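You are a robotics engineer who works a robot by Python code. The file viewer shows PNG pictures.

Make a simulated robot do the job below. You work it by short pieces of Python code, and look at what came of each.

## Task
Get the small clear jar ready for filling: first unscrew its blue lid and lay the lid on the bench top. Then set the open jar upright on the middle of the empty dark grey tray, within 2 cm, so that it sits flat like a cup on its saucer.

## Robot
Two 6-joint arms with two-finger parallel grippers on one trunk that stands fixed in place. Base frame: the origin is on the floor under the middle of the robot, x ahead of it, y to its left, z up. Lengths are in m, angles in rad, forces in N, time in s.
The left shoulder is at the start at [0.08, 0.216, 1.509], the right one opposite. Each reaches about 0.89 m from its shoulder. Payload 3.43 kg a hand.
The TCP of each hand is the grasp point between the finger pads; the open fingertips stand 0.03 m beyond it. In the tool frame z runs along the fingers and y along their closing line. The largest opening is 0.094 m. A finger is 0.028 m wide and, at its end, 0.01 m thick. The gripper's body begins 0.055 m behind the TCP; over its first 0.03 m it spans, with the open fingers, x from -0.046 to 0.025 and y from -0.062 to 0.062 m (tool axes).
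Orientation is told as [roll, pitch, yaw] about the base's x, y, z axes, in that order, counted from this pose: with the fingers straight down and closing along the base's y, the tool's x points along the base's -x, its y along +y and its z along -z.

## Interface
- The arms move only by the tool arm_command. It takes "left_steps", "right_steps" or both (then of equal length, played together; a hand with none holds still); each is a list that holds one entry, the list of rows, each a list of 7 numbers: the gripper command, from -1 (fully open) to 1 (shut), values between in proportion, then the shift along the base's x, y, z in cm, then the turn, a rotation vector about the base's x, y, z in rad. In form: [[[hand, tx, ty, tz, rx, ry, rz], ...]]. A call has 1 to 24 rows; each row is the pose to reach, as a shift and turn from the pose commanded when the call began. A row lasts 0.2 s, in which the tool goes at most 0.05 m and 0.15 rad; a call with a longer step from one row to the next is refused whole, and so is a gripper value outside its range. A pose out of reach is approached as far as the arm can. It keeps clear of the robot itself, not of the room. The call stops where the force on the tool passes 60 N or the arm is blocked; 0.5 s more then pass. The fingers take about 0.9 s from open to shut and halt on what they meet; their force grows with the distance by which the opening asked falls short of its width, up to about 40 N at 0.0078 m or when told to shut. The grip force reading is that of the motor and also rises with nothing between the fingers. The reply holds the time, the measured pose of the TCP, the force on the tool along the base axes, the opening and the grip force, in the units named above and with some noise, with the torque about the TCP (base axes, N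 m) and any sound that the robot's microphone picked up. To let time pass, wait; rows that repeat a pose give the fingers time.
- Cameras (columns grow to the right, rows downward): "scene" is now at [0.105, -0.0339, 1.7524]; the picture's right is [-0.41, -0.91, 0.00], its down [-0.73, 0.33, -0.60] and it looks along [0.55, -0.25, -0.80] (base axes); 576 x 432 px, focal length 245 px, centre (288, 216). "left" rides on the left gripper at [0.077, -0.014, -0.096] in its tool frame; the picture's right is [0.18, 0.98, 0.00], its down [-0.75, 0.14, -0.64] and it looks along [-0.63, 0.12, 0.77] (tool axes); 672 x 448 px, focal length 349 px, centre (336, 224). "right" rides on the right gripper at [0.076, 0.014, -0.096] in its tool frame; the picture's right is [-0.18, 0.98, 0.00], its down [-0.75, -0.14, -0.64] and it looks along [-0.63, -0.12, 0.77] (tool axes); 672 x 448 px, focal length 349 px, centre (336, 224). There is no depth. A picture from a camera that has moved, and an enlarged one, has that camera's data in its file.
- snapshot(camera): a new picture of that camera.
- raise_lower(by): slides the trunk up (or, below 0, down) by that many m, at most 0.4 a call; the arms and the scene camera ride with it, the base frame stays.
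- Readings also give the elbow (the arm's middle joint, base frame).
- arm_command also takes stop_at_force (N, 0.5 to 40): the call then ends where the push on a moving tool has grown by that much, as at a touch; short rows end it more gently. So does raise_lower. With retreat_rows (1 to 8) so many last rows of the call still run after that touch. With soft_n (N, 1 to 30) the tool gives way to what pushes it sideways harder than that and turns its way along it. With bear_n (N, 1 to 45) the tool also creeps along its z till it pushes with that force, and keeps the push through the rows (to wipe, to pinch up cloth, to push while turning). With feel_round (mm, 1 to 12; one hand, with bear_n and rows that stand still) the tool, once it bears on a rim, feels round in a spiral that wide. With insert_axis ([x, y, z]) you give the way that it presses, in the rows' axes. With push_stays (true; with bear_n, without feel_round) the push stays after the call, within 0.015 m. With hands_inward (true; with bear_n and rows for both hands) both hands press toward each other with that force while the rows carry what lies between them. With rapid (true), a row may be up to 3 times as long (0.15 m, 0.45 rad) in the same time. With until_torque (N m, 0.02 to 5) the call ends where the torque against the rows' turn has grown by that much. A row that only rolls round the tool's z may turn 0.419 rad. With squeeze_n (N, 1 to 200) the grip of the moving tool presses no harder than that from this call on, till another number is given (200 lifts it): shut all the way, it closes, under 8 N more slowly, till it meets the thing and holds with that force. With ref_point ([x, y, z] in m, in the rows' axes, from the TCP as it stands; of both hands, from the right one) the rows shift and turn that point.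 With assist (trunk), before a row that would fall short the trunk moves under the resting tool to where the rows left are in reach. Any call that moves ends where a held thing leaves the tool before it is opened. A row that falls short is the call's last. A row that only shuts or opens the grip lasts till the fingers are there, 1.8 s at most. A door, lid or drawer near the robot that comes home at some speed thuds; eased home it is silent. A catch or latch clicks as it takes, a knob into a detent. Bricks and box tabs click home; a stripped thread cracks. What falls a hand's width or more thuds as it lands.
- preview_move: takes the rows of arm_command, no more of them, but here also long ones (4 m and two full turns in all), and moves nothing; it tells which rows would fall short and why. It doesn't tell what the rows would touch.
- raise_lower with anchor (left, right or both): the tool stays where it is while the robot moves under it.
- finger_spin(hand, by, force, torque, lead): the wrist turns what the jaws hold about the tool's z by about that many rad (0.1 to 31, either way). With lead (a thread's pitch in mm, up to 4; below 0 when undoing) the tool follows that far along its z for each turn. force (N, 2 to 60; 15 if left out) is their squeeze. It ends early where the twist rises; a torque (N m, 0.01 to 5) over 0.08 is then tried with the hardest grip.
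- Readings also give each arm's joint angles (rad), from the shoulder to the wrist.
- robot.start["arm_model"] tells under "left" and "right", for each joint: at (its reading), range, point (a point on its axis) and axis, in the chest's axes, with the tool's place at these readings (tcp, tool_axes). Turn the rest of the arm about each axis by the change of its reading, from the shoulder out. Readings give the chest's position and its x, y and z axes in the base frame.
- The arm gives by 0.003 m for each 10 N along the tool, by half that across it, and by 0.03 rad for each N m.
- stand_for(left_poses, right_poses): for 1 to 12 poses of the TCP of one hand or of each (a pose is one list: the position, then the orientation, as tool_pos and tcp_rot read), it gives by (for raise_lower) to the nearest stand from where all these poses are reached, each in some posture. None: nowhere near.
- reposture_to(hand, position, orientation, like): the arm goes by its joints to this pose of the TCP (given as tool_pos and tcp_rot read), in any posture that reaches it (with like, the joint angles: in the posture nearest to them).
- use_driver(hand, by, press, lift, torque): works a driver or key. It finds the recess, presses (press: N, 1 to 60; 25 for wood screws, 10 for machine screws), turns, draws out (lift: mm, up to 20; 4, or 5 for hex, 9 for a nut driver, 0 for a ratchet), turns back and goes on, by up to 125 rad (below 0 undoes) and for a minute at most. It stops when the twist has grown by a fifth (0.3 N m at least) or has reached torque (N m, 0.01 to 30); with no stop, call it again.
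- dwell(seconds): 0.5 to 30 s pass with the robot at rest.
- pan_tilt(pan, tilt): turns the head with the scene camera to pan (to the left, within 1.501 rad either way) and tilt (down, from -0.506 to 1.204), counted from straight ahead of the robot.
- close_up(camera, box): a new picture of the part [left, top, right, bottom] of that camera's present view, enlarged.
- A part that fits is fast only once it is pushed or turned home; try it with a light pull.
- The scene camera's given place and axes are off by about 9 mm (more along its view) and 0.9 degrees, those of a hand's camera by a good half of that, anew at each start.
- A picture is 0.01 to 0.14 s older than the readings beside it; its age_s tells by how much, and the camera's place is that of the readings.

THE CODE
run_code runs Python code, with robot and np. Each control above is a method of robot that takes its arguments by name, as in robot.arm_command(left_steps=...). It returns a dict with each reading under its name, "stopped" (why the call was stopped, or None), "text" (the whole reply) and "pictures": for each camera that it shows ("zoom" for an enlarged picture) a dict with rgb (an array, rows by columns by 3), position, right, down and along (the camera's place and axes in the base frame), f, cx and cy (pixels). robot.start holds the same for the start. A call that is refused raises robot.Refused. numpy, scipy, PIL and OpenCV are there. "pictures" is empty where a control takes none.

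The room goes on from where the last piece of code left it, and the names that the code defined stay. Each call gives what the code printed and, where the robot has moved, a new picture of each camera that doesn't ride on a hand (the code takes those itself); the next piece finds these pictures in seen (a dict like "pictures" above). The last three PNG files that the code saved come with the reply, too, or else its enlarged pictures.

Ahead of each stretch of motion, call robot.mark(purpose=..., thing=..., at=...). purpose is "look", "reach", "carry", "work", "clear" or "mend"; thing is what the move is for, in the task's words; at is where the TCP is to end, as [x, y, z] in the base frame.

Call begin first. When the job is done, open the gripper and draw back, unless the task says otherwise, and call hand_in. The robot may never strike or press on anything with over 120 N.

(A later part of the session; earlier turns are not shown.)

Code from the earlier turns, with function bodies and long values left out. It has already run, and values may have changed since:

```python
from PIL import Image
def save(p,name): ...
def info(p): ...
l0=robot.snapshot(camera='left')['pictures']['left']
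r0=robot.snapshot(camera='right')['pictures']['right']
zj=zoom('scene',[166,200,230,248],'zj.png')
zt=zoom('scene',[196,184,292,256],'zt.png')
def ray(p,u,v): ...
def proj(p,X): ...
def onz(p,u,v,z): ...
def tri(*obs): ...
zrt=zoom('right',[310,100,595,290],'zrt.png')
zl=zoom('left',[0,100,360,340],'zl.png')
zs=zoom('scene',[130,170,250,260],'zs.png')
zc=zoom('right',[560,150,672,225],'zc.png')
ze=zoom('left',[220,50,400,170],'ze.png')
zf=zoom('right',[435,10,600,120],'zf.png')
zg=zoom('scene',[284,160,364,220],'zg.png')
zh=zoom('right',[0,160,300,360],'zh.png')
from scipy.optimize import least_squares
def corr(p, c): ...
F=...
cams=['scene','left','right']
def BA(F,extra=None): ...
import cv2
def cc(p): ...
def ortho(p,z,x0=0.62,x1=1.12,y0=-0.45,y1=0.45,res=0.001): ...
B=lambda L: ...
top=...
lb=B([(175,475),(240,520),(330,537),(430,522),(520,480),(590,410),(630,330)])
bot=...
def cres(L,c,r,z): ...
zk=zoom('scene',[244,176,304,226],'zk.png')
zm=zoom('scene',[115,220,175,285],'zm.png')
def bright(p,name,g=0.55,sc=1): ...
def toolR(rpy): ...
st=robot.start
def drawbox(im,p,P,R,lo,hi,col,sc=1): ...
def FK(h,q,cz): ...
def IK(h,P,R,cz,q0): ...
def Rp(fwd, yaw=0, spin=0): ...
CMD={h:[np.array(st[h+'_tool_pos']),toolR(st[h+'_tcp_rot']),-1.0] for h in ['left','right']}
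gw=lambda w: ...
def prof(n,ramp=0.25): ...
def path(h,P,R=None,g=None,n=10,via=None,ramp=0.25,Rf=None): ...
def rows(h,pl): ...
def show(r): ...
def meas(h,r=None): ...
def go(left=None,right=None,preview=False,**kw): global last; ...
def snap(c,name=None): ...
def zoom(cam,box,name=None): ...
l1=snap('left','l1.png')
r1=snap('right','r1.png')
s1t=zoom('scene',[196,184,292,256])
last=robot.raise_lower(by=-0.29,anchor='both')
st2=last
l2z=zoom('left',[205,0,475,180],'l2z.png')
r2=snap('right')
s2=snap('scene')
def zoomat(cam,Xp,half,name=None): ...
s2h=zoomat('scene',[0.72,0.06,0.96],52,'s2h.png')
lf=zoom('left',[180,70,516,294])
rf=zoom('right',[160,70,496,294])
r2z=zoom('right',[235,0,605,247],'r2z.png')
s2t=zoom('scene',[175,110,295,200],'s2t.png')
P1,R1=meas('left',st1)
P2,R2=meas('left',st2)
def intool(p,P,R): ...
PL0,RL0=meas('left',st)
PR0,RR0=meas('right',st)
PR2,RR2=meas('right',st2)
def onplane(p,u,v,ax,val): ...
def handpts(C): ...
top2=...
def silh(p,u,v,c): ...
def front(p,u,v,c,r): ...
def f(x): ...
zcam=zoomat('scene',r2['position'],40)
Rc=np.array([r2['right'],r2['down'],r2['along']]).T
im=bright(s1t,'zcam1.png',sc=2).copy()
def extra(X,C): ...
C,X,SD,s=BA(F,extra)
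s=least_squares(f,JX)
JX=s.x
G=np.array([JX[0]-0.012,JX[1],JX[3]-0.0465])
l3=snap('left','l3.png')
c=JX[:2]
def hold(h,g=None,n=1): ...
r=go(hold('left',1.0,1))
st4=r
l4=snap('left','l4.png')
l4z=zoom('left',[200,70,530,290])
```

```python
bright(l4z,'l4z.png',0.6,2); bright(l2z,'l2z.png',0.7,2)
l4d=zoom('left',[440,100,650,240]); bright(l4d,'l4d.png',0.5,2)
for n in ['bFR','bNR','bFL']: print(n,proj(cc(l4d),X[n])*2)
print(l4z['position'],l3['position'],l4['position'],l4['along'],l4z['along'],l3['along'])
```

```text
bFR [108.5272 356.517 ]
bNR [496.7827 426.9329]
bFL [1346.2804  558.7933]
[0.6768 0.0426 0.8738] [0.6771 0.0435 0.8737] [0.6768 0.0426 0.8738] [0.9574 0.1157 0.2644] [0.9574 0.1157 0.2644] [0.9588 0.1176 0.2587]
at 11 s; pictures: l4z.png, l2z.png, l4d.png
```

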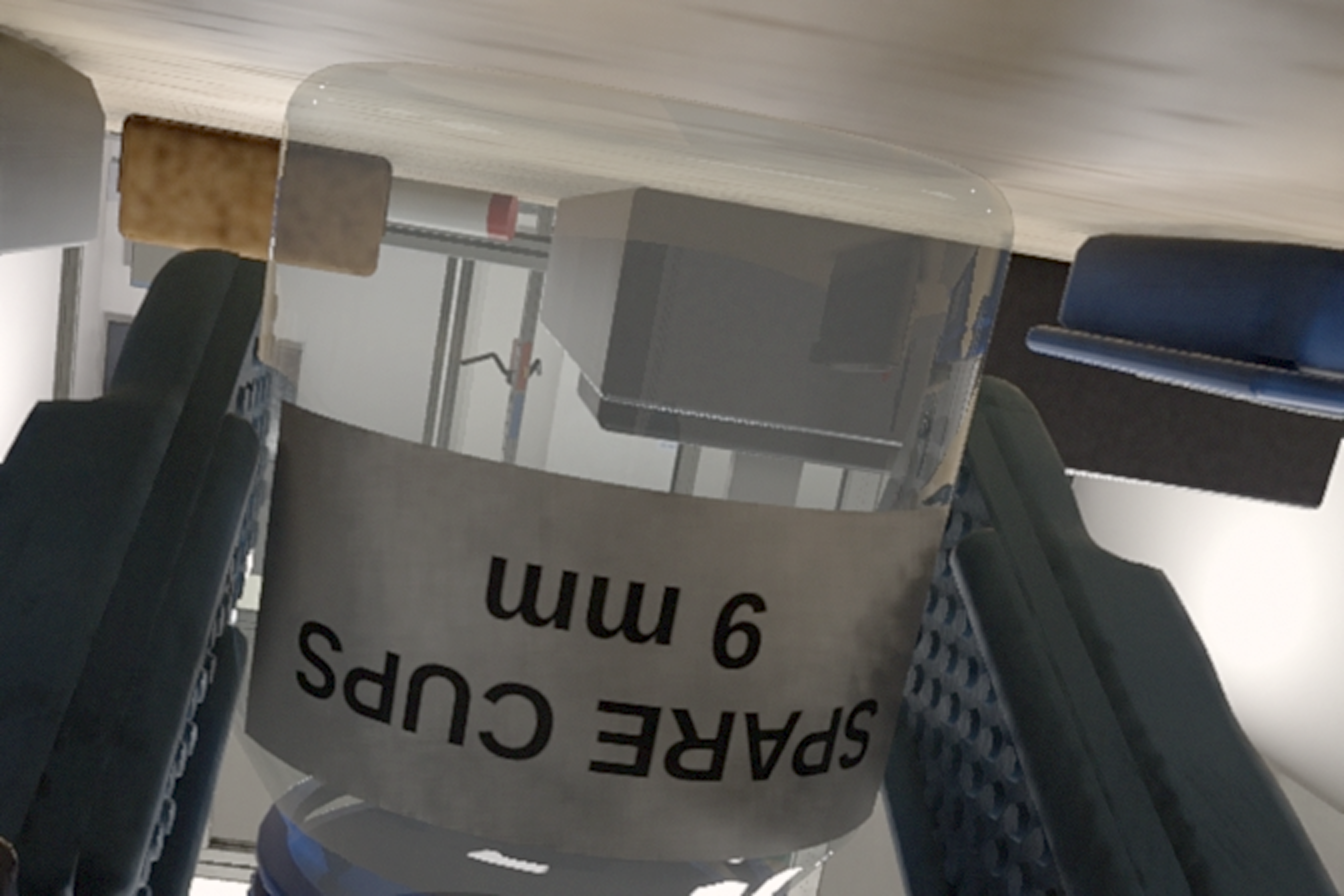

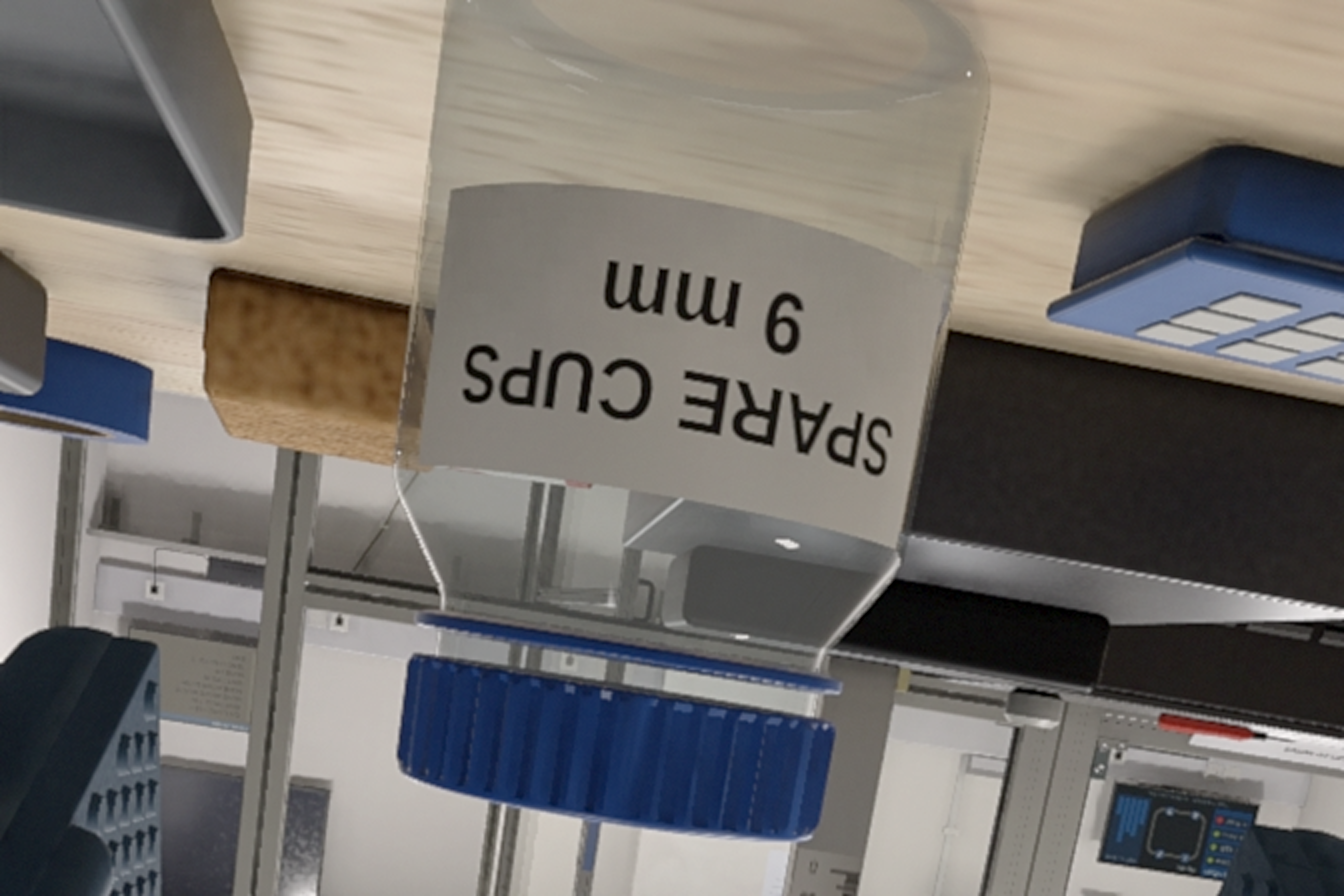

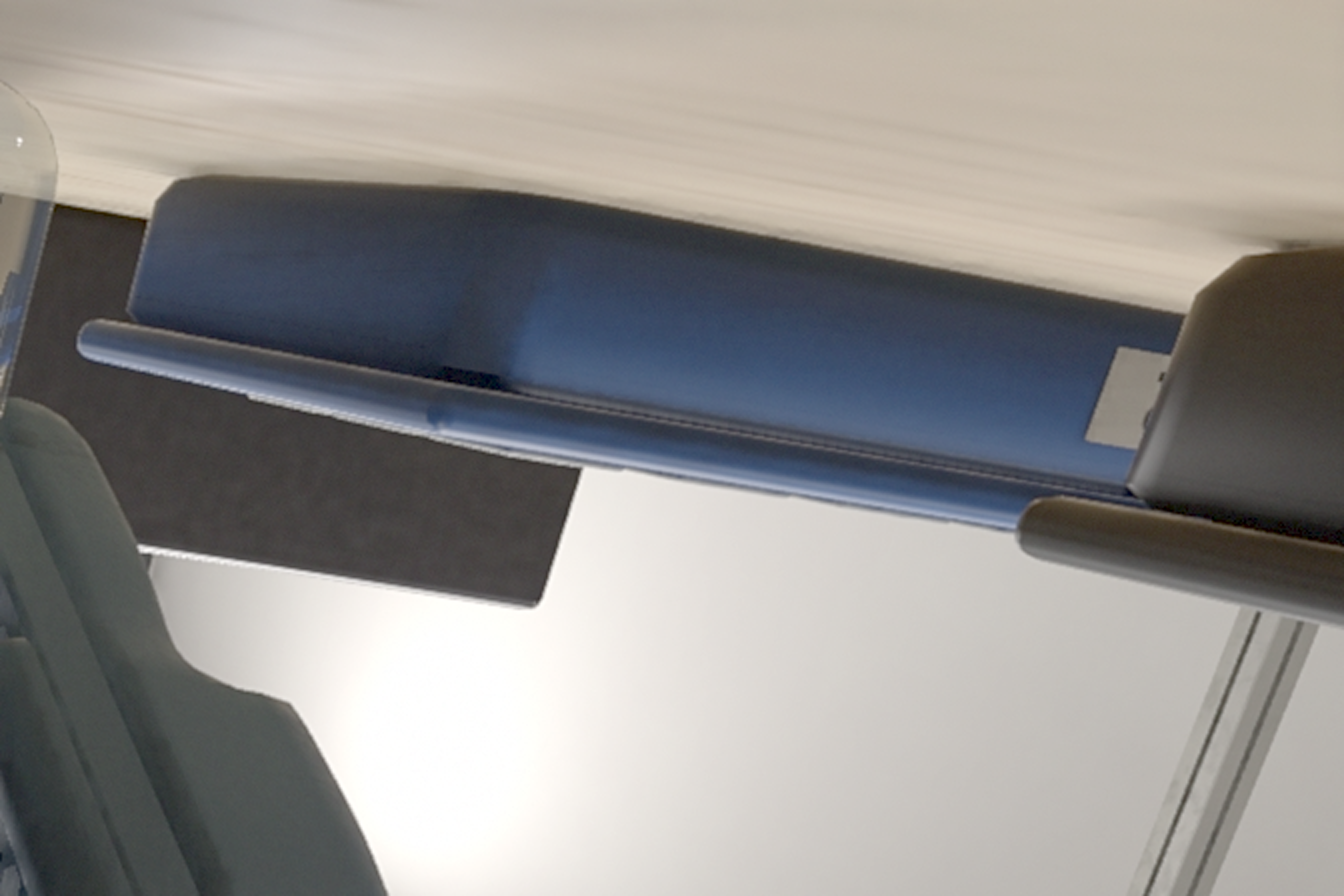

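```python
H=lambda p,u,v:(p,u/2,v/2)
F2={k:list(v) for k,v in F.items()}
F2['9']=[(zj,296,293),(zc,463,178),H(l2z,784,322),H(l4z,739,630)]
F2['S']=[(zj,353,246),(zc,287,274),H(l2z,482,373),(s2h,342,201),H(l4z,318,660)]
F2['Etop']=[H(l2z,680,428),H(l4z,589,769),(zj,180+528/4,100+692/4)]
F2['Ebot']=[H(l2z,730,378),H(l4z,660,707)]
F2['m1']=[H(l2z,613,262),H(l4z,499,557)]
F2['labA']=[H(l2z,451,189),H(l4z,282,401),(zc,177,249)]
F2['labB']=[H(l2z,420,465),H(l4z,246,733),(zc,272,346)]
F2['S0']=[H(l2z,878,446),H(l4z,857,733),(zj,180+305/4,100+715/4)]
F2['bFR']+=[H(l4d,82,355)]
F2['bNR']+=[H(l4d,432,430)]
F2['dFR']+=[H(l4d,1024,553)]
F2['cork']=[H(l2z,208,400),H(l4z,122,236)]
F2.pop('cork')
def key(p): return (p['cam'],tuple(np.round(p['position'],4)))
def undist(p,uv,k,fs):
    n=(np.array(uv)-[p['cx'],p['cy']])/p['f']; return n*(1+fs)*(1+k*(n@n))*p['f']+[p['cx'],p['cy']]
def BA2(F,extra=None,intr=False):
    names=list(F); X0=np.array([X[n] if n in X else tri(*[(cc(p),u,v) for p,u,v in F[n]])[0] for n in names])
    keys=sorted({key(p) for n in names for p,_,_ in F[n]}); nk=len(keys)
    def unpack(x):
        return {c:x[6*i:6*i+6] for i,c in enumerate(cams)},x[18:24].reshape(3,2),dict(zip(keys,x[24:24+6*nk].reshape(-1,6))),dict(zip(names,x[24+6*nk:].reshape(-1,3)))
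    def res(x,det=False):
        C,I,D,X=unpack(x); r=[]; cache={}; out={}
        for n in names:
            for p,u,v in F[n]:
                if id(p) not in cache: cache[id(p)]=corr(p,C[p['cam']]+D[key(p)])
                e=proj(cache[id(p)],X[n])-undist(p,[u,v],*I[cams.index(p['cam'])]); r+=list(e/1.2); out.setdefault(n,[]).append(e.round(1).tolist())
        if det: return out
        r+=list(C['scene'][:3]/[0.005,0.005,0.008])+list(C['scene'][3:]/0.009)
        for c in ['left','right']: r+=list(C[c][:3]/[0.003,0.003,0.004])+list(C[c][3:]/0.005)
        r+=list(I.ravel()/(0.03 if intr else 1e-5))
        for k in keys: r+=list(D[k][:3]/0.0005)+list(D[k][3:]/(0.0005 if k[0]=='scene' else 0.002))
        for grp in [['bFR','bNR','bFL','bsFL','bsFR','bsNR','bsNL','dFR','dNR','dsFR','dsNR'],['dot','wNR','wNL','hNR','hNL'],['inkFR','inkFL','inkNL'],['S','S0']]:
            zz=np.array([X[n][2] for n in grp]); r+=list((zz-zz.mean())/0.0004)
        if extra: r+=extra(X,C)
        return np.array(r)
    s=least_squares(res,np.r_[np.zeros(24+6*nk),X0.ravel()],loss='soft_l1',x_scale='jac',max_nfev=60)
    return (*unpack(s.x),s.cost,res(s.x,True))
def extra2(X,C):
    t,sc=handpts(C); r=[]
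    r+=[(t[0,1]+t[1,1])/0.0006,(t[2,1]+t[3,1])/0.0006]
    r+=list((np.abs(sc[:,1])-np.abs(sc[:,1]).mean())/0.0005)+list((sc[:,2]-sc[:,2].mean())/0.0005)
    r+=list((proj(corr(zm,C['scene']),PL0+RL0@sc[0])-[300,205.5])/3)+list((proj(corr(zk,C['scene']),PR0+RR0@sc[3])-[217,265])/3)
    return r
for nm,ex,intr in [('none',None,False),('hand',extra2,False),('intr',None,True)]:
    C2,I2,D2,X2,cost,det=BA2(F2,ex,intr)
    print(nm,cost,C2,I2); print(handpts(C2)); print({n:X2[n] for n in ['9','S','S0','Etop','labA','labB','bFR']}); print(D2)
```

```text
none 42.55953704352235 {'scene': array([ 0.0006, -0.0035,  0.0047,  0.0106, -0.0018, -0.0107]), 'left': array([ 0.0008, -0.0021,  0.0012,  0.0015, -0.0113, -0.0003]), 'right': array([ 0.0006,  0.0041,  0.0042, -0.001 ,  0.0029,  0.0012])} [[-0.  0.]
 [-0. -0.]
 [ 0. -0.]]
(array([[ 0.0128, -0.043 ,  0.03  ],
       [ 0.013 ,  0.0454,  0.03  ],
       [ 0.01  , -0.052 ,  0.03  ],
       [ 0.0102,  0.0471,  0.03  ]]), array([[ 0.025 , -0.0384, -0.067 ],
       [ 0.025 ,  0.0397, -0.0665],
       [ 0.025 , -0.0381, -0.069 ],
       [ 0.025 ,  0.037 , -0.0689]]))
{'9': array([0.7786, 0.0686, 0.8979]), 'S': array([0.7865, 0.0377, 0.9072]), 'S0': array([0.7868, 0.0821, 0.9071]), 'Etop': array([0.7776, 0.0592, 0.9099]), 'labA': array([0.7934, 0.0318, 0.8884]), 'labB': array([0.7937, 0.032 , 0.917 ]), 'bFR': array([0.8562, 0.1163, 0.8759])}
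{('left', (np.float64(0.511), np.float64(0.1985), np.float64(1.2016))): array([ 0.0002, -0.0002,  0.    ,  0.0006,  0.0016,  0.0018]), ('left', (np.float64(0.5794), np.float64(0.0457), np.float64(0.9352))): array([-0.0002, -0.    ,  0.0001, -0.0001, -0.0006, -0.0003]), ('left', (np.float64(0.5808), np.float64(0.0464), np.float64(0.9358))): array([-0.0009, -0.    ,  0.0002, -0.0011, -0.0016,  0.0004]), ('left', (np.float64(0.6768), np.float64(0.0426), np.float64(0.8738))): array([ 0.0007,  0.0001, -0.0002,  0.0007, -0.0001, -0.0023]), ('right', (np.float64(0.5251), np.float64(-0.198), np.float64(1.1993))): array([-0.0001,  0.0003,  0.0001, -0.0026, -0.0002,  0.0003]), ('right', (np.float64(0.6237), np.float64(-0.1749), np.float64(1.1162))): array([ 0.0001, -0.0002, -0.    ,  0.002 ,  0.0007, -0.0001]), ('scene', (np.float64(0.105), np.float64(-0.0339), np.float64(1.7524))): array([-0.0002,  0.    , -0.0002, -0.    , -0.0003, -0.    ]), ('scene', (np.float64(0.1051), np.float64(-0.034), np.float64(1.4639))): array([ 0.0002, -0.    ,  0.0002,  0.0001,  0.0003, -0.    ])}
hand 48.21853396055217 {'scene': array([ 0.0001, -0.0021,  0.0051,  0.0093, -0.0008, -0.0067]), 'left': array([-0.    , -0.0034,  0.0008,  0.0003, -0.0117,  0.0016]), 'right': array([ 0.0022,  0.0009,  0.0036, -0.0017, -0.0007,  0.0058])} [[-0. -0.]
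 [-0. -0.]
 [ 0. -0.]]
(array([[ 0.014 , -0.0438,  0.03  ],
       [ 0.014 ,  0.0443,  0.03  ],
       [ 0.0136, -0.0494,  0.03  ],
       [ 0.0132,  0.0484,  0.03  ]]), array([[ 0.025 , -0.0399, -0.066 ],
       [ 0.025 ,  0.0397, -0.0656],
       [ 0.025 , -0.0395, -0.0657],
       [ 0.025 ,  0.0399, -0.0659]]))
{'9': array([0.7777, 0.0681, 0.897 ]), 'S': array([0.7854, 0.0374, 0.9062]), 'S0': array([0.7859, 0.0816, 0.9062]), 'Etop': array([0.7767, 0.0588, 0.909 ]), 'labA': array([0.7923, 0.0315, 0.8875]), 'labB': array([0.7926, 0.0317, 0.9159]), 'bFR': array([0.8552, 0.1157, 0.8752])}
{('left', (np.float64(0.511), np.float64(0.1985), np.float64(1.2016))): array([ 0.0003, -0.0002,  0.0002,  0.0003,  0.0027,  0.0035]), ('left', (np.float64(0.5794), np.float64(0.0457), np.float64(0.9352))): array([-0.    , -0.    ,  0.    , -0.    , -0.0001, -0.0001]), ('left', (np.float64(0.5808), np.float64(0.0464), np.float64(0.9358))): array([-0.0004, -0.    ,  0.0002, -0.0011, -0.0013,  0.0006]), ('left', (np.float64(0.6768), np.float64(0.0426), np.float64(0.8738))): array([ 0.0014,  0.0005, -0.0004,  0.0004, -0.0002, -0.0037]), ('right', (np.float64(0.5251), np.float64(-0.198), np.float64(1.1993))): array([-0.0002,  0.0007,  0.0001, -0.0025, -0.0009, -0.0001]), ('right', (np.float64(0.6237), np.float64(-0.1749), np.float64(1.1162))): array([-0.    , -0.0001,  0.    ,  0.001 , -0.0005, -0.    ]), ('scene', (np.float64(0.105), np.float64(-0.0339), np.float64(1.7524))): array([-0.    , -0.    , -0.0001, -0.    , -0.0001,  0.    ]), ('scene', (np.float64(0.1051), np.float64(-0.034), np.float64(1.4639))): array([ 0.0001,  0.    ,  0.0001,  0.0001,  0.0001, -0.0001])}
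intr 39.108467031460854 {'scene': array([ 0.0014, -0.0028,  0.004 ,  0.0122, -0.0016, -0.0108]), 'left': array([ 0.0003, -0.0018,  0.0007,  0.0016, -0.0109, -0.0007]), 'right': array([ 0.0014,  0.0053,  0.0031, -0.001 ,  0.0024,  0.0006])} [[-0.0102  0.004 ]
 [-0.0223  0.0006]
 [ 0.0056 -0.0091]]
(array([[ 0.0124, -0.0435,  0.03  ],
       [ 0.0127,  0.0453,  0.03  ],
       [ 0.0089, -0.0522,  0.03  ],
       [ 0.0091,  0.0481,  0.03  ]]), array([[ 0.025 , -0.0388, -0.0677],
       [ 0.025 ,  0.0393, -0.0671],
       [ 0.025 , -0.037 , -0.0709],
       [ 0.025 ,  0.0375, -0.0707]]))
{'9': array([0.7791, 0.0685, 0.8983]), 'S': array([0.787 , 0.0375, 0.9077]), 'S0': array([0.787 , 0.082 , 0.9075]), 'Etop': array([0.7779, 0.0591, 0.9104]), 'labA': array([0.794 , 0.0315, 0.8888]), 'labB': array([0.7941, 0.0317, 0.9174]), 'bFR': array([0.8566, 0.1161, 0.8763])}
{('left', (np.float64(0.511), np.float64(0.1985), np.float64(1.2016))): array([ 0.0002, -0.0002,  0.    ,  0.0003,  0.0013,  0.0016]), ('left', (np.float64(0.5794), np.float64(0.0457), np.float64(0.9352))): array([-0.0002, -0.0001,  0.    ,  0.0002, -0.0005, -0.0003]), ('left', (np.float64(0.5808), np.float64(0.0464), np.float64(0.9358))): array([-0.0008,  0.0002, -0.    , -0.0008, -0.0013,  0.0003]), ('left', (np.float64(0.6768), np.float64(0.0426), np.float64(0.8738))): array([ 0.0009,  0.    ,  0.    ,  0.0004, -0.0002, -0.0018]), ('right', (np.float64(0.5251), np.float64(-0.198), np.float64(1.1993))): array([-0.    ,  0.0002,  0.    , -0.0015, -0.0001,  0.0001]), ('right', (np.float64(0.6237), np.float64(-0.1749), np.float64(1.1162))): array([ 0.0001, -0.0001, -0.    ,  0.0012,  0.0005, -0.    ]), ('scene', (np.float64(0.105), np.float64(-0.0339), np.float64(1.7524))): array([-0.0001,  0.    , -0.0001, -0.    , -0.0002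, -0.    ]), ('scene', (np.float64(0.1051), np.float64(-0.034), np.float64(1.4639))): array([ 0.0001, -0.0001,  0.0001,  0.0001,  0.0002,  0.    ])}
at 11 s; pictures: none, as the robot has not moved
```

```python
C,I2,D2,X,cost,det=BA2(F2,extra2,False)
PG,RG=meas('left',st4); GC=[CMD['left'][0].copy(),CMD['left'][1].copy()]
lid_t=RG.T@(np.array([0.809,PG[1],0.951])-PG); ax_t=RG.T@np.array([0,0,1.]); print(lid_t,ax_t)
U=np.array([0.736,-0.119])
HL=np.array([U[0]-0.0135,U[1],GC[0][2]+0.035])
PL=path('left',HL,n=22,via=[GC[0]+[0,0,0.06],[0.745,0.04,0.945]],ramp=0.25)
PR=path('right',[U[0],U[1],1.036],g=gw(0.072),n=22,via=[[0.736,-0.15,1.06],[U[0],U[1],1.06]],ramp=0.15,Rf=lambda s:Rp(25*(1-s),0,-2.6*s))
pv=go(PL,PR,preview=True)
q=last['right_joint angles']
for (a,_,_),(b,R,_) in zip(PL,PR):
    q,e=IK('right',b,R,1.2206,q); print(a,b,q.round(2),round(e,4))
```

```text
[-0.0491  0.0001 -0.0073] [-0.9128  0.0016 -0.4085]
right hand would fall short: row 14, 15 (row 14: joint 5 at its end (1 is at the shoulder); short by 0.003 m and 0.14 rad; another posture of the arm reaches the last pose; with assist the robot looks for a place from which the rows are in reach)
[0.7948 0.06   0.9044] [ 0.735 -0.189  1.06 ] [-0.05  0.97  0.    1.39 -0.02 -1.93  0.06] 0.0
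[0.7947 0.06   0.9072] [ 0.7351 -0.1861  1.06  ] [-0.05  0.98  0.    1.38 -0.02 -1.93  0.12] 0.0
[0.7944 0.0598 0.9117] [ 0.7352 -0.1814  1.06  ] [-0.06  0.99  0.    1.36 -0.03 -1.94  0.23] 0.0
[0.7937 0.0595 0.9175] [ 0.7353 -0.1753  1.06  ] [-0.07  1.    0.    1.33 -0.03 -1.95  0.38] 0.0
[0.7922 0.0586 0.9239] [ 0.7354 -0.1694  1.0599] [-0.08  1.02  0.    1.3  -0.03 -1.96  0.53] 0.0
[0.7895 0.0567 0.9305] [ 0.7355 -0.1638  1.0597] [-0.09  1.04  0.    1.27 -0.03 -1.97  0.68] 0.0
[0.7861 0.054  0.9358] [ 0.7356 -0.1584  1.0594] [-0.1   1.05  0.    1.24 -0.03 -1.98  0.82] 0.0
[0.7821 0.0501 0.9398] [ 0.7357 -0.1532  1.0591] [-0.1   1.07  0.    1.21 -0.03 -1.99  0.97] 0.0
[0.7775 0.0449 0.9428] [ 0.7358 -0.1483  1.0585] [-0.11  1.08  0.    1.18 -0.03 -2.    1.12] 0.0
[0.7725 0.0383 0.9447] [ 0.7358 -0.1438  1.0579] [-0.12  1.1   0.    1.14 -0.03 -2.    1.26] 0.0
[0.7671 0.0301 0.9459] [ 0.7359 -0.1395  1.057 ] [-0.12  1.11  0.    1.11 -0.03 -2.01  1.41] 0.0
[0.7614 0.0202 0.9463] [ 0.7359 -0.1356  1.0559] [-0.13  1.13  0.    1.07 -0.03 -2.01  1.55] 0.0003
[0.7557 0.0084 0.9461] [ 0.7359 -0.132   1.0546] [-0.13  1.15  0.    1.03 -0.03 -2.01  1.7 ] 0.0007
[ 0.7498 -0.0055  0.9454] [ 0.736  -0.1289  1.0531] [-0.14  1.16  0.    0.99 -0.02 -2.01  1.84] 0.0009
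[ 0.7441 -0.0216  0.9443] [ 0.736  -0.1261  1.0513] [-0.14  1.18  0.    0.95 -0.02 -2.01  1.99] 0.0008
[ 0.7385 -0.04    0.943 ] [ 0.736  -0.1238  1.0492] [-0.14  1.2   0.    0.91 -0.02 -2.01  2.13] 0.0003
[ 0.7331 -0.061   0.9416] [ 0.736  -0.1219  1.0467] [-0.15  1.21  0.    0.87 -0.01 -2.01  2.27] 0.0
[ 0.729  -0.0802  0.9404] [ 0.736  -0.1204  1.044 ] [-0.15  1.23  0.    0.83 -0.01 -2.    2.41] 0.0
[ 0.726  -0.0964  0.9395] [ 0.736  -0.1195  1.0409] [-0.15  1.25  0.    0.78 -0.   -1.99  2.56] 0.0
[ 0.724  -0.1087  0.9389] [ 0.736  -0.1191  1.0383] [-0.15  1.26  0.    0.74 -0.   -1.98  2.66] 0.0
[ 0.7229 -0.1164  0.9385] [ 0.736  -0.119   1.0366] [-0.15  1.27  0.    0.71 -0.   -1.98  2.73] 0.0
[ 0.7225 -0.119   0.9384] [ 0.736 -0.119  1.036] [-0.15  1.27  0.    0.71  0.   -1.98  2.75] 0.0
at 11 s; pictures: scene
```

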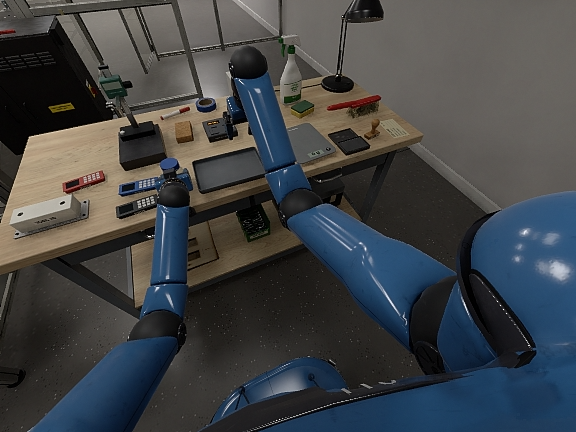

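```python
U=np.array([0.738,-0.119])
HL=np.array([U[0]-0.0135,U[1],GC[0][2]+0.033])
PL=path('left',HL,n=22,via=[GC[0]+[0,0,0.07],[0.735,-0.01,0.942]],ramp=0.3)
PR=path('right',[U[0],U[1],1.032],g=gw(0.072),n=22,via=[[0.752,-0.16,1.052],[0.756,U[1]-0.005,1.05]],ramp=0.15,Rf=lambda s:Rp(25*(1-s),0,-2.6*s))
for a,_,_ in PL:
    assert a[1]>0.05 or a[2]>0.932,a
pv=go(PL,PR,preview=True)
if 'every row' in pv['text']:
    robot.mark(purpose='carry',thing='small clear jar',at=HL.tolist())
    r=go(PL,PR); st5=r
    l5=snap('left','l5.png'); r5=snap('right','r5.png'); s5=zoomat('scene',[U[0],U[1],0.99],48,'s5.png')
```

```text
every row is in reach
t 16.6 stopped None chest [-0.0022, 0.0003, 1.2195]
left tool_pos=[0.7246, -0.1172, 0.9435] tcp_rot=[0.016, -1.159, -0.01] contact_force=[0.3, 7.3, 10.5] ft_torque=[0.3, 0.02, 0.04] width=0.0566 grip_force=37.7 joint angles=[-0.632, 0.668, 0.0, 1.225, -0.728, -0.963, 0.75]
right tool_pos=[0.7366, -0.1189, 1.0325] tcp_rot=[-0.004, 0.002, -2.601] contact_force=[-0.4, 0.0, -0.2] ft_torque=[0.02, -0.03, 0.02] width=0.072 grip_force=0.1 joint angles=[-0.143, 1.269, 0.0, 0.7, 0.005, -1.969, 2.747]
  > left joints allow a turn about the tool's z of: [3.665, -2.269]
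  > right joints allow a turn about the tool's z of: [0.175, -5.76]
at 17 s; pictures: scene, l5.png, r5.png, s5.png
```

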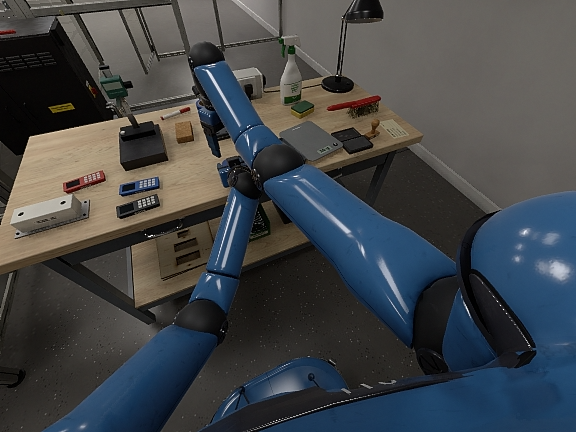

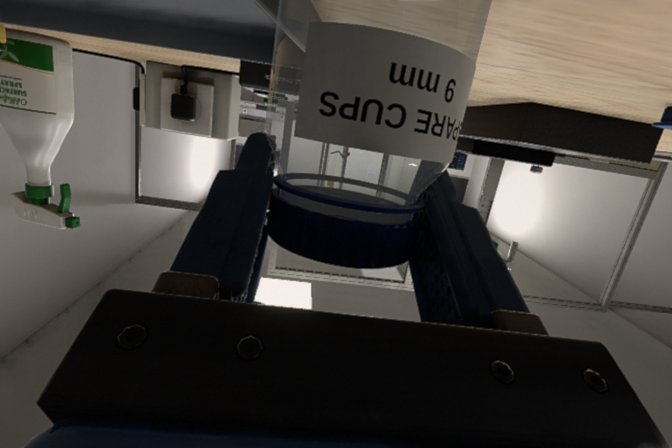

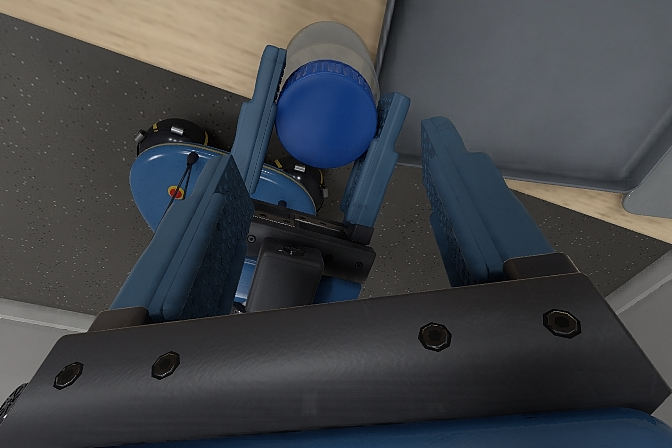

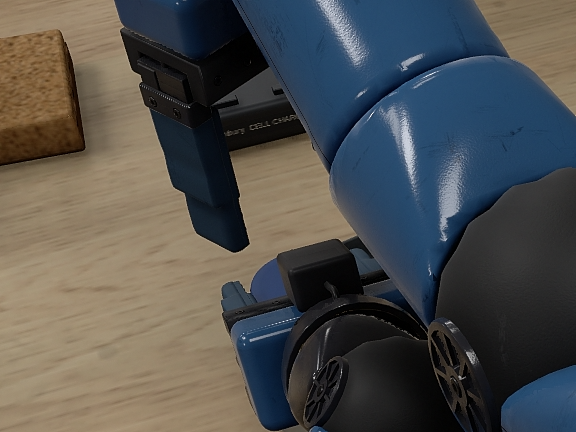

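```python
print(st5['text'])
s5b=zoom('scene',[270,100,400,197],'s5b.png')
a=cv2.resize(np.asarray(s2['rgb']).astype(np.uint8)[100:197,270:400],(576,430),interpolation=cv2.INTER_CUBIC)
b=cv2.resize(np.asarray(s5b['rgb']).astype(np.uint8),(576,430))
Image.fromarray(np.hstack([a,b])).save('s5b.png')
r5z=zoom('right',[180,0,480,200]); bright(r5z,'r5z.png',0.7,2)
l5z=zoom('left',[150,0,570,280]); bright(l5z,'l5z.png',0.6,2)
```

```text
time: 16.6
left_tool_pos: [0.7246, -0.1172, 0.9435]
left_tcp_rot: [0.016, -1.159, -0.01]
left_contact_force: [0.3, 7.3, 10.5]
left_ft_torque: [0.3, 0.02, 0.04]
left_width: 0.0566
left_grip_force: 37.7
left_joint angles: [-0.632, 0.668, 0.0, 1.225, -0.728, -0.963, 0.75]
left_elbow: [0.2871, 0.0649, 0.9582]
right_tool_pos: [0.7366, -0.1189, 1.0325]
right_tcp_rot: [-0.004, 0.002, -2.601]
right_contact_force: [-0.4, 0.0, -0.2]
right_ft_torque: [0.02, -0.03, 0.02]
right_width: 0.072
right_grip_force: 0.1
right_joint angles: [-0.143, 1.269, 0.0, 0.7, 0.005, -1.969, 2.747]
right_elbow: [0.4339, -0.1639, 1.1483]
left joints allow a turn about the tool's z of: [3.665, -2.269]
right joints allow a turn about the tool's z of: [0.175, -5.76]
trunk travel left (down, up): [-0.55, 0.29]
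chest position: [-0.0022, 0.0003, 1.2195]
chest axes: [[1.0, 0.0001, 0.001], [-0.0001, 1.0, -0.0012], [-0.001, 0.0012, 1.0]]
head pan, tilt: [-0.426, 0.925]
at 17 s; pictures: s5b.png, r5z.png, l5z.png
```

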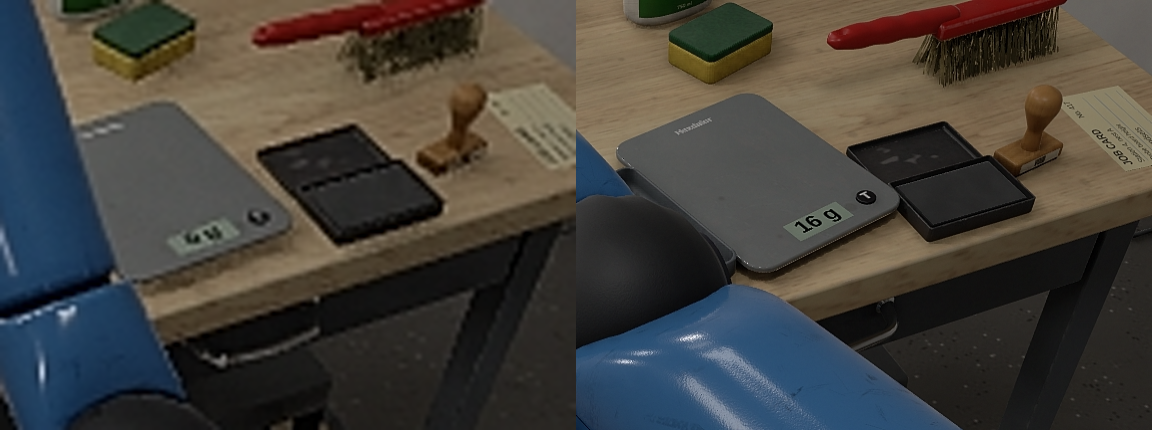

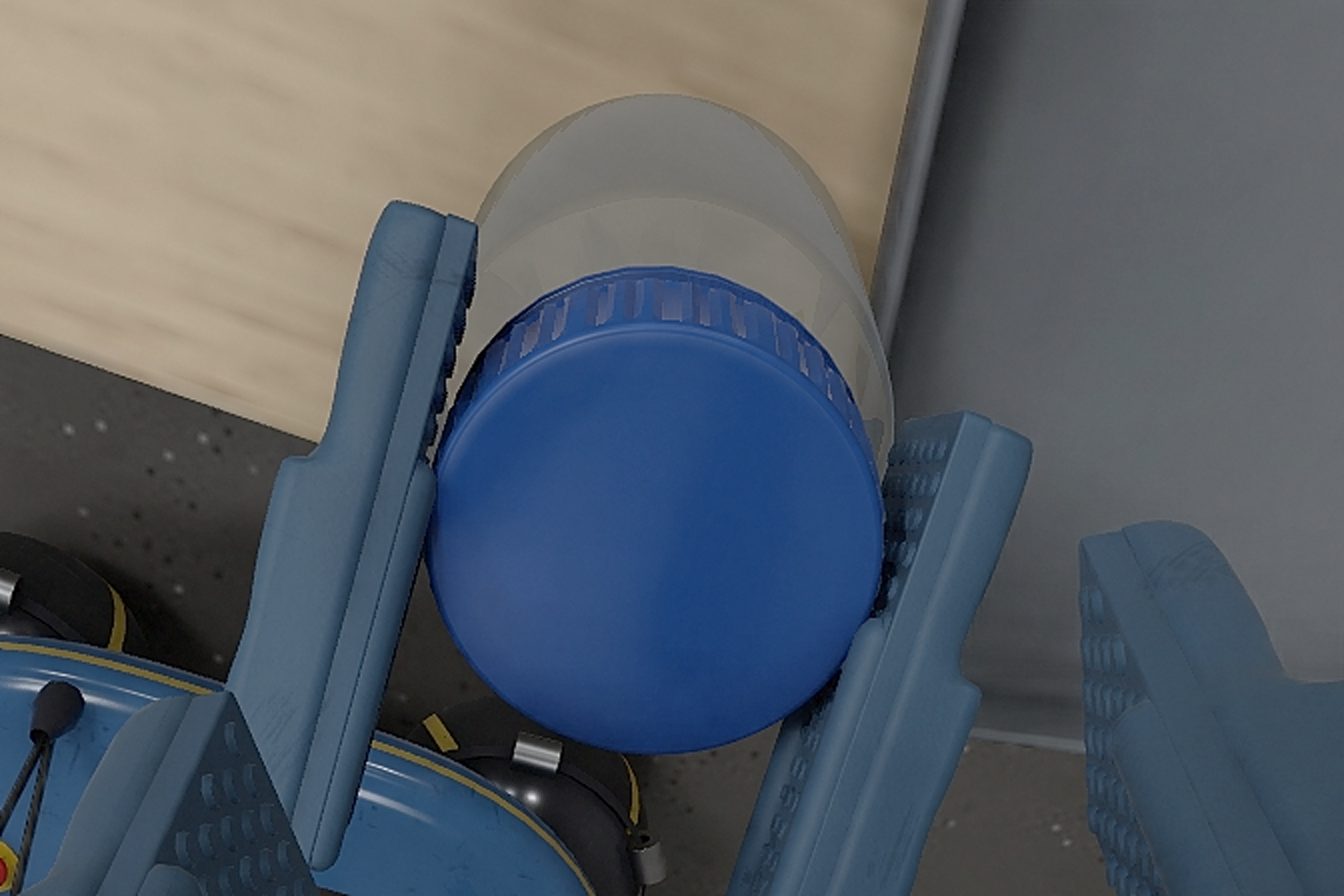

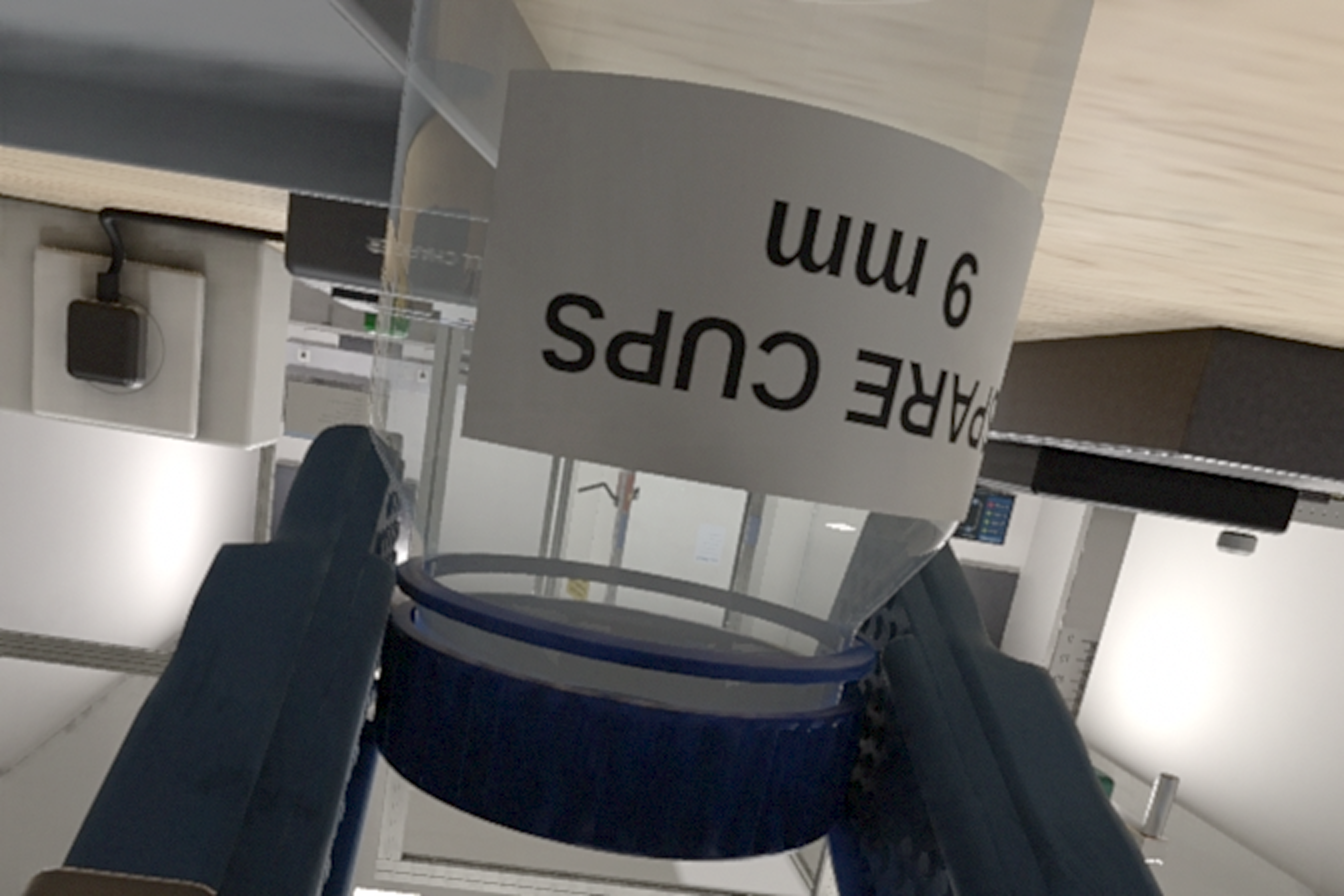

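```python
def fitcirc(L,z=None,r=None,x0=(0.735,-0.117)):
    def f(x): return cres(L,x[:2],r if r else x[2],x[2] if r else z)
    s=least_squares(f,[*x0,0.95 if r else 0.027]); return s.x,s.fun.std()
top5=[H(r5z,*a) for a in [(427,530),(447,440),(520,362),(650,322),(770,355),(850,430),(884,540),(862,635),(790,715),(650,754),(530,720),(455,640)]]
print('lid',fitcirc(top5,z=0.951),fitcirc(top5,r=0.0272))
print('left cam: sil',[silh(l5z,u/2,v/2,np.array([0.735,-0.117])) for u,v in [(408,50),(371,400),(1085,40),(985,470),(383,660),(860,740)]])
print('tray left rim',onz(cc(r5z),950/2,10/2,0.88),onz(cc(r5z),893/2,300/2,0.88),'near rim',onz(cc(r5),400,165,0.88),onz(cc(r5),520,181,0.88),onz(cc(r5),615,192,0.88),'right rim',onz(cc(r5),660,162,0.88))
print('bench edge',onz(cc(r5),40,26,0.859),onz(cc(r5),230,93,0.859),onz(cc(r5),640,234,0.859))
for n,a,b,z in [('T',(261,284),(290,198),0.878),('disp',(238,311),(279,219),0.877),('inkFR',(451,191),(415,156),0.877),('inkFL',(315,237),(314,183),0.877),('inkNR',(507,257),(458,197),0.877),('inklidFR',(394,131),(369,121),0.866),('stamp',(502,212),(441,177),0.86),('stamptop',(538,120),(467,102),0.925)]:
    A=onz(cc(zg),*a,z);Bq=onz(cc(s5b),*b,z); print(n,A,Bq,Bq-A)
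print('scale logo',onz(cc(zh),526,326,0.877),onz(cc(r2),143,171,0.877),onz(cc(s5b),118,127,0.877))
print('scale NL',onz(cc(zh),510,62,0.877),onz(cc(s5b),180,271,0.877),onz(cc(r5),624,208,0.877))
bright(s5b,'s5c.png',0.7,2); bright(r5,'r5b.png',0.7,2)
```

```text
lid (array([ 0.7324, -0.1176,  0.0267]), np.float64(0.00014907067750994572)) (array([ 0.7311, -0.118 ,  0.948 ]), np.float64(0.00015165166309445203))
left cam: sil [(np.float64(0.031146555488149347), np.float64(0.8813779079721796)), (np.float64(0.03129772059312705), np.float64(0.9145823309685429)), (np.float64(0.03422837413906217), np.float64(0.8718299464851547)), (np.float64(0.03492978163578165), np.float64(0.9112959458340191)), (np.float64(0.027084488279399088), np.float64(0.9427878386028979)), (np.float64(0.028972343614989186), np.float64(0.9424182479438125))]
tray left rim [ 0.7887 -0.1385  0.88  ] [ 0.7526 -0.1467  0.88  ] near rim [ 0.6901 -0.1936  0.88  ] [ 0.7107 -0.2946  0.88  ] [ 0.7294 -0.3783  0.88  ] right rim [ 0.764  -0.3882  0.88  ]
bench edge [0.693  0.0751 0.859 ] [ 0.6919 -0.0526  0.859 ] [ 0.6918 -0.4697  0.859 ]
T [ 0.7474 -0.4919  0.878 ] [ 0.7623 -0.5315  0.878 ] [ 0.0149 -0.0396  0.    ]
disp [ 0.7336 -0.4676  0.877 ] [ 0.7418 -0.5085  0.877 ] [ 0.0081 -0.0409  0.    ]
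inkFR [ 0.7699 -0.6528  0.877 ] [ 0.7713 -0.6691  0.877 ] [ 0.0014 -0.0163  0.    ]
inkFL [ 0.7703 -0.5459  0.877 ] [ 0.7736 -0.5631  0.877 ] [ 0.0032 -0.0172  0.    ]
inkNR [ 0.7026 -0.6538  0.877 ] [ 0.705  -0.6683  0.877 ] [ 0.0024 -0.0145 -0.    ]
inklidFR [ 0.8458 -0.6555  0.866 ] [ 0.8494 -0.6736  0.866 ] [ 0.0036 -0.0181  0.    ]
stamp [ 0.7512 -0.6862  0.86  ] [ 0.7536 -0.6905  0.86  ] [ 0.0024 -0.0043  0.    ]
stamptop [ 0.7664 -0.7083  0.925 ] [ 0.7659 -0.706   0.925 ] [-0.0006  0.0023  0.    ]
scale logo [ 0.9177 -0.4226  0.877 ] [ 0.9196 -0.4257  0.877 ] [ 0.9222 -0.4407  0.877 ]
scale NL [ 0.7178 -0.3527  0.877 ] [ 0.7154 -0.3991  0.877 ] [ 0.718  -0.4038  0.877 ]
at 17 s; pictures: s5c.png, r5b.png
```

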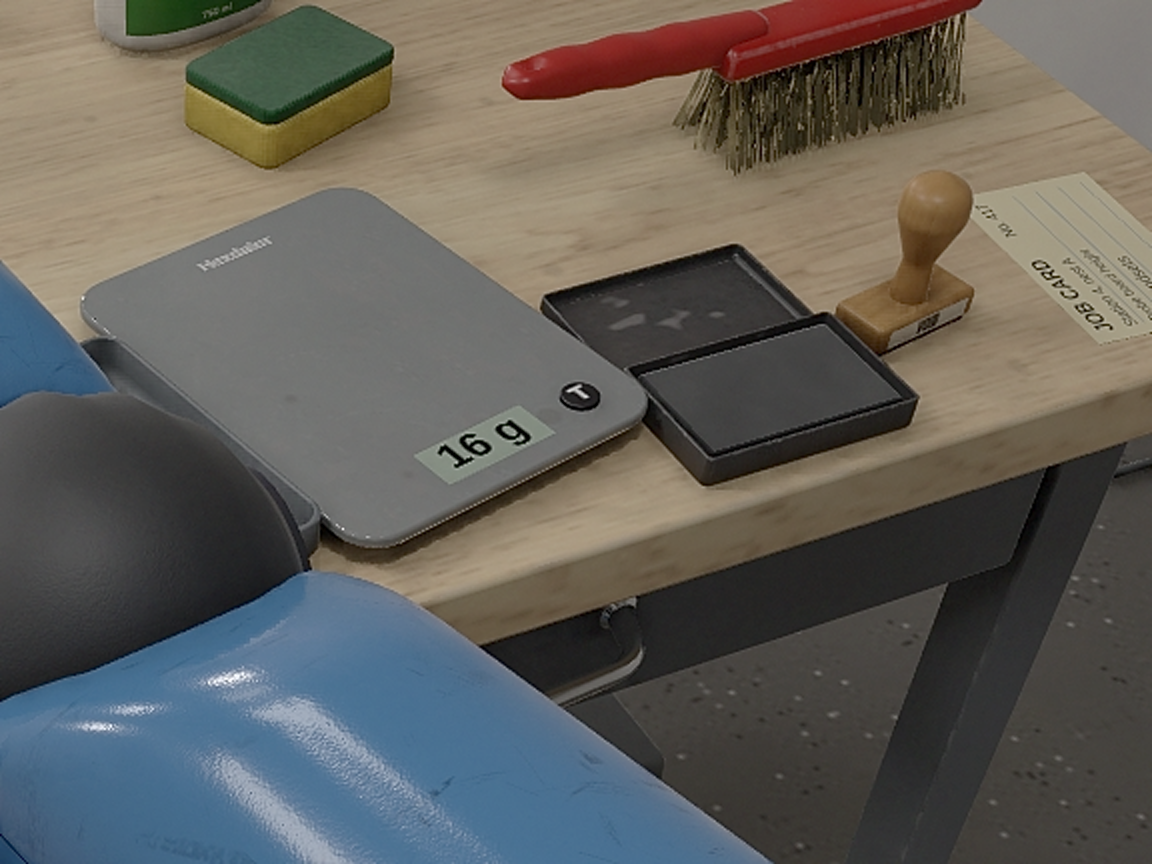

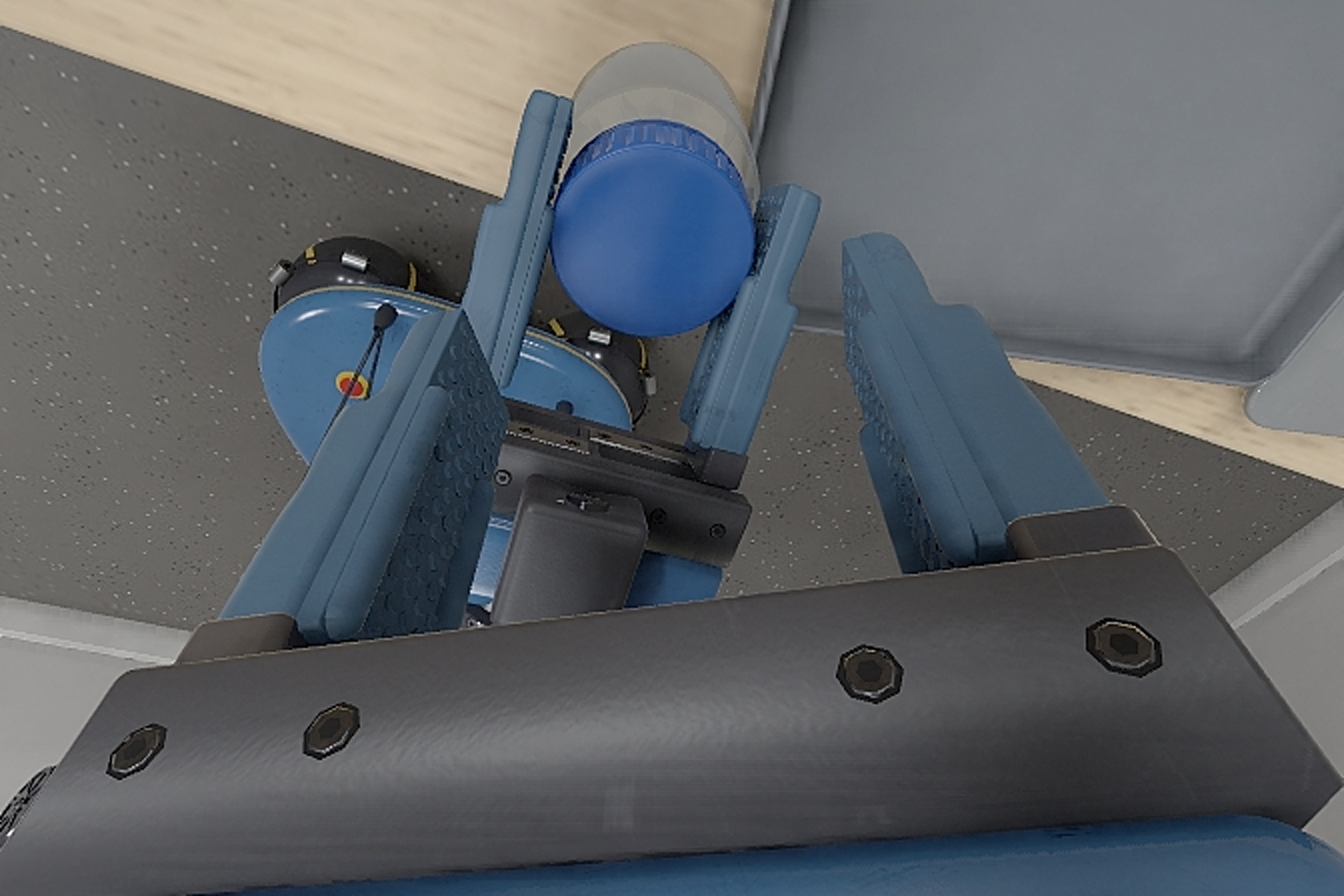

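```python
print([p[2] for p in PL][:3],max(p[0][2] for p in PL),CMD['left'])
robot.mark(purpose='mend',thing='small clear jar',at=[0.752,0.062,0.9435])
r=go(path('left',[0.727,-0.103,0.953],n=3,ramp=0.3)); st6=r
l6=snap('left','l6.png'); r6=snap('right','r6.png')
```

```text
[1.0, 1.0, 1.0] 0.9482512877112618 [array([ 0.7245, -0.119 ,  0.9364]), array([[-0.4067,  0.    ,  0.9135],
       [ 0.    ,  1.    ,  0.    ],
       [-0.9135, -0.    , -0.4067]]), 1.0]
t 17.7 stopped None chest [0.0017, -0.0005, 1.2196]
left tool_pos=[0.7268, -0.1041, 0.9512] tcp_rot=[-0.002, -1.151, 0.001] contact_force=[-0.2, -0.5, -0.8] ft_torque=[0.0, 0.01, -0.02] width=0.0565 grip_force=37.6 joint angles=[-0.607, 0.656, 0.0, 1.283, -0.675, -0.984, 0.693]
right tool_pos=[0.7377, -0.1192, 1.0325] tcp_rot=[-0.006, 0.003, -2.601] contact_force=[-0.3, 0.0, 0.2] ft_torque=[0.01, 0.0, 0.01] width=0.072 grip_force=0.1 joint angles=[-0.143, 1.269, 0.0, 0.705, 0.005, -1.972, 2.745]
  > left joints allow a turn about the tool's z of: [3.665, -2.269]
at 18 s; pictures: scene, l6.png, r6.png
```

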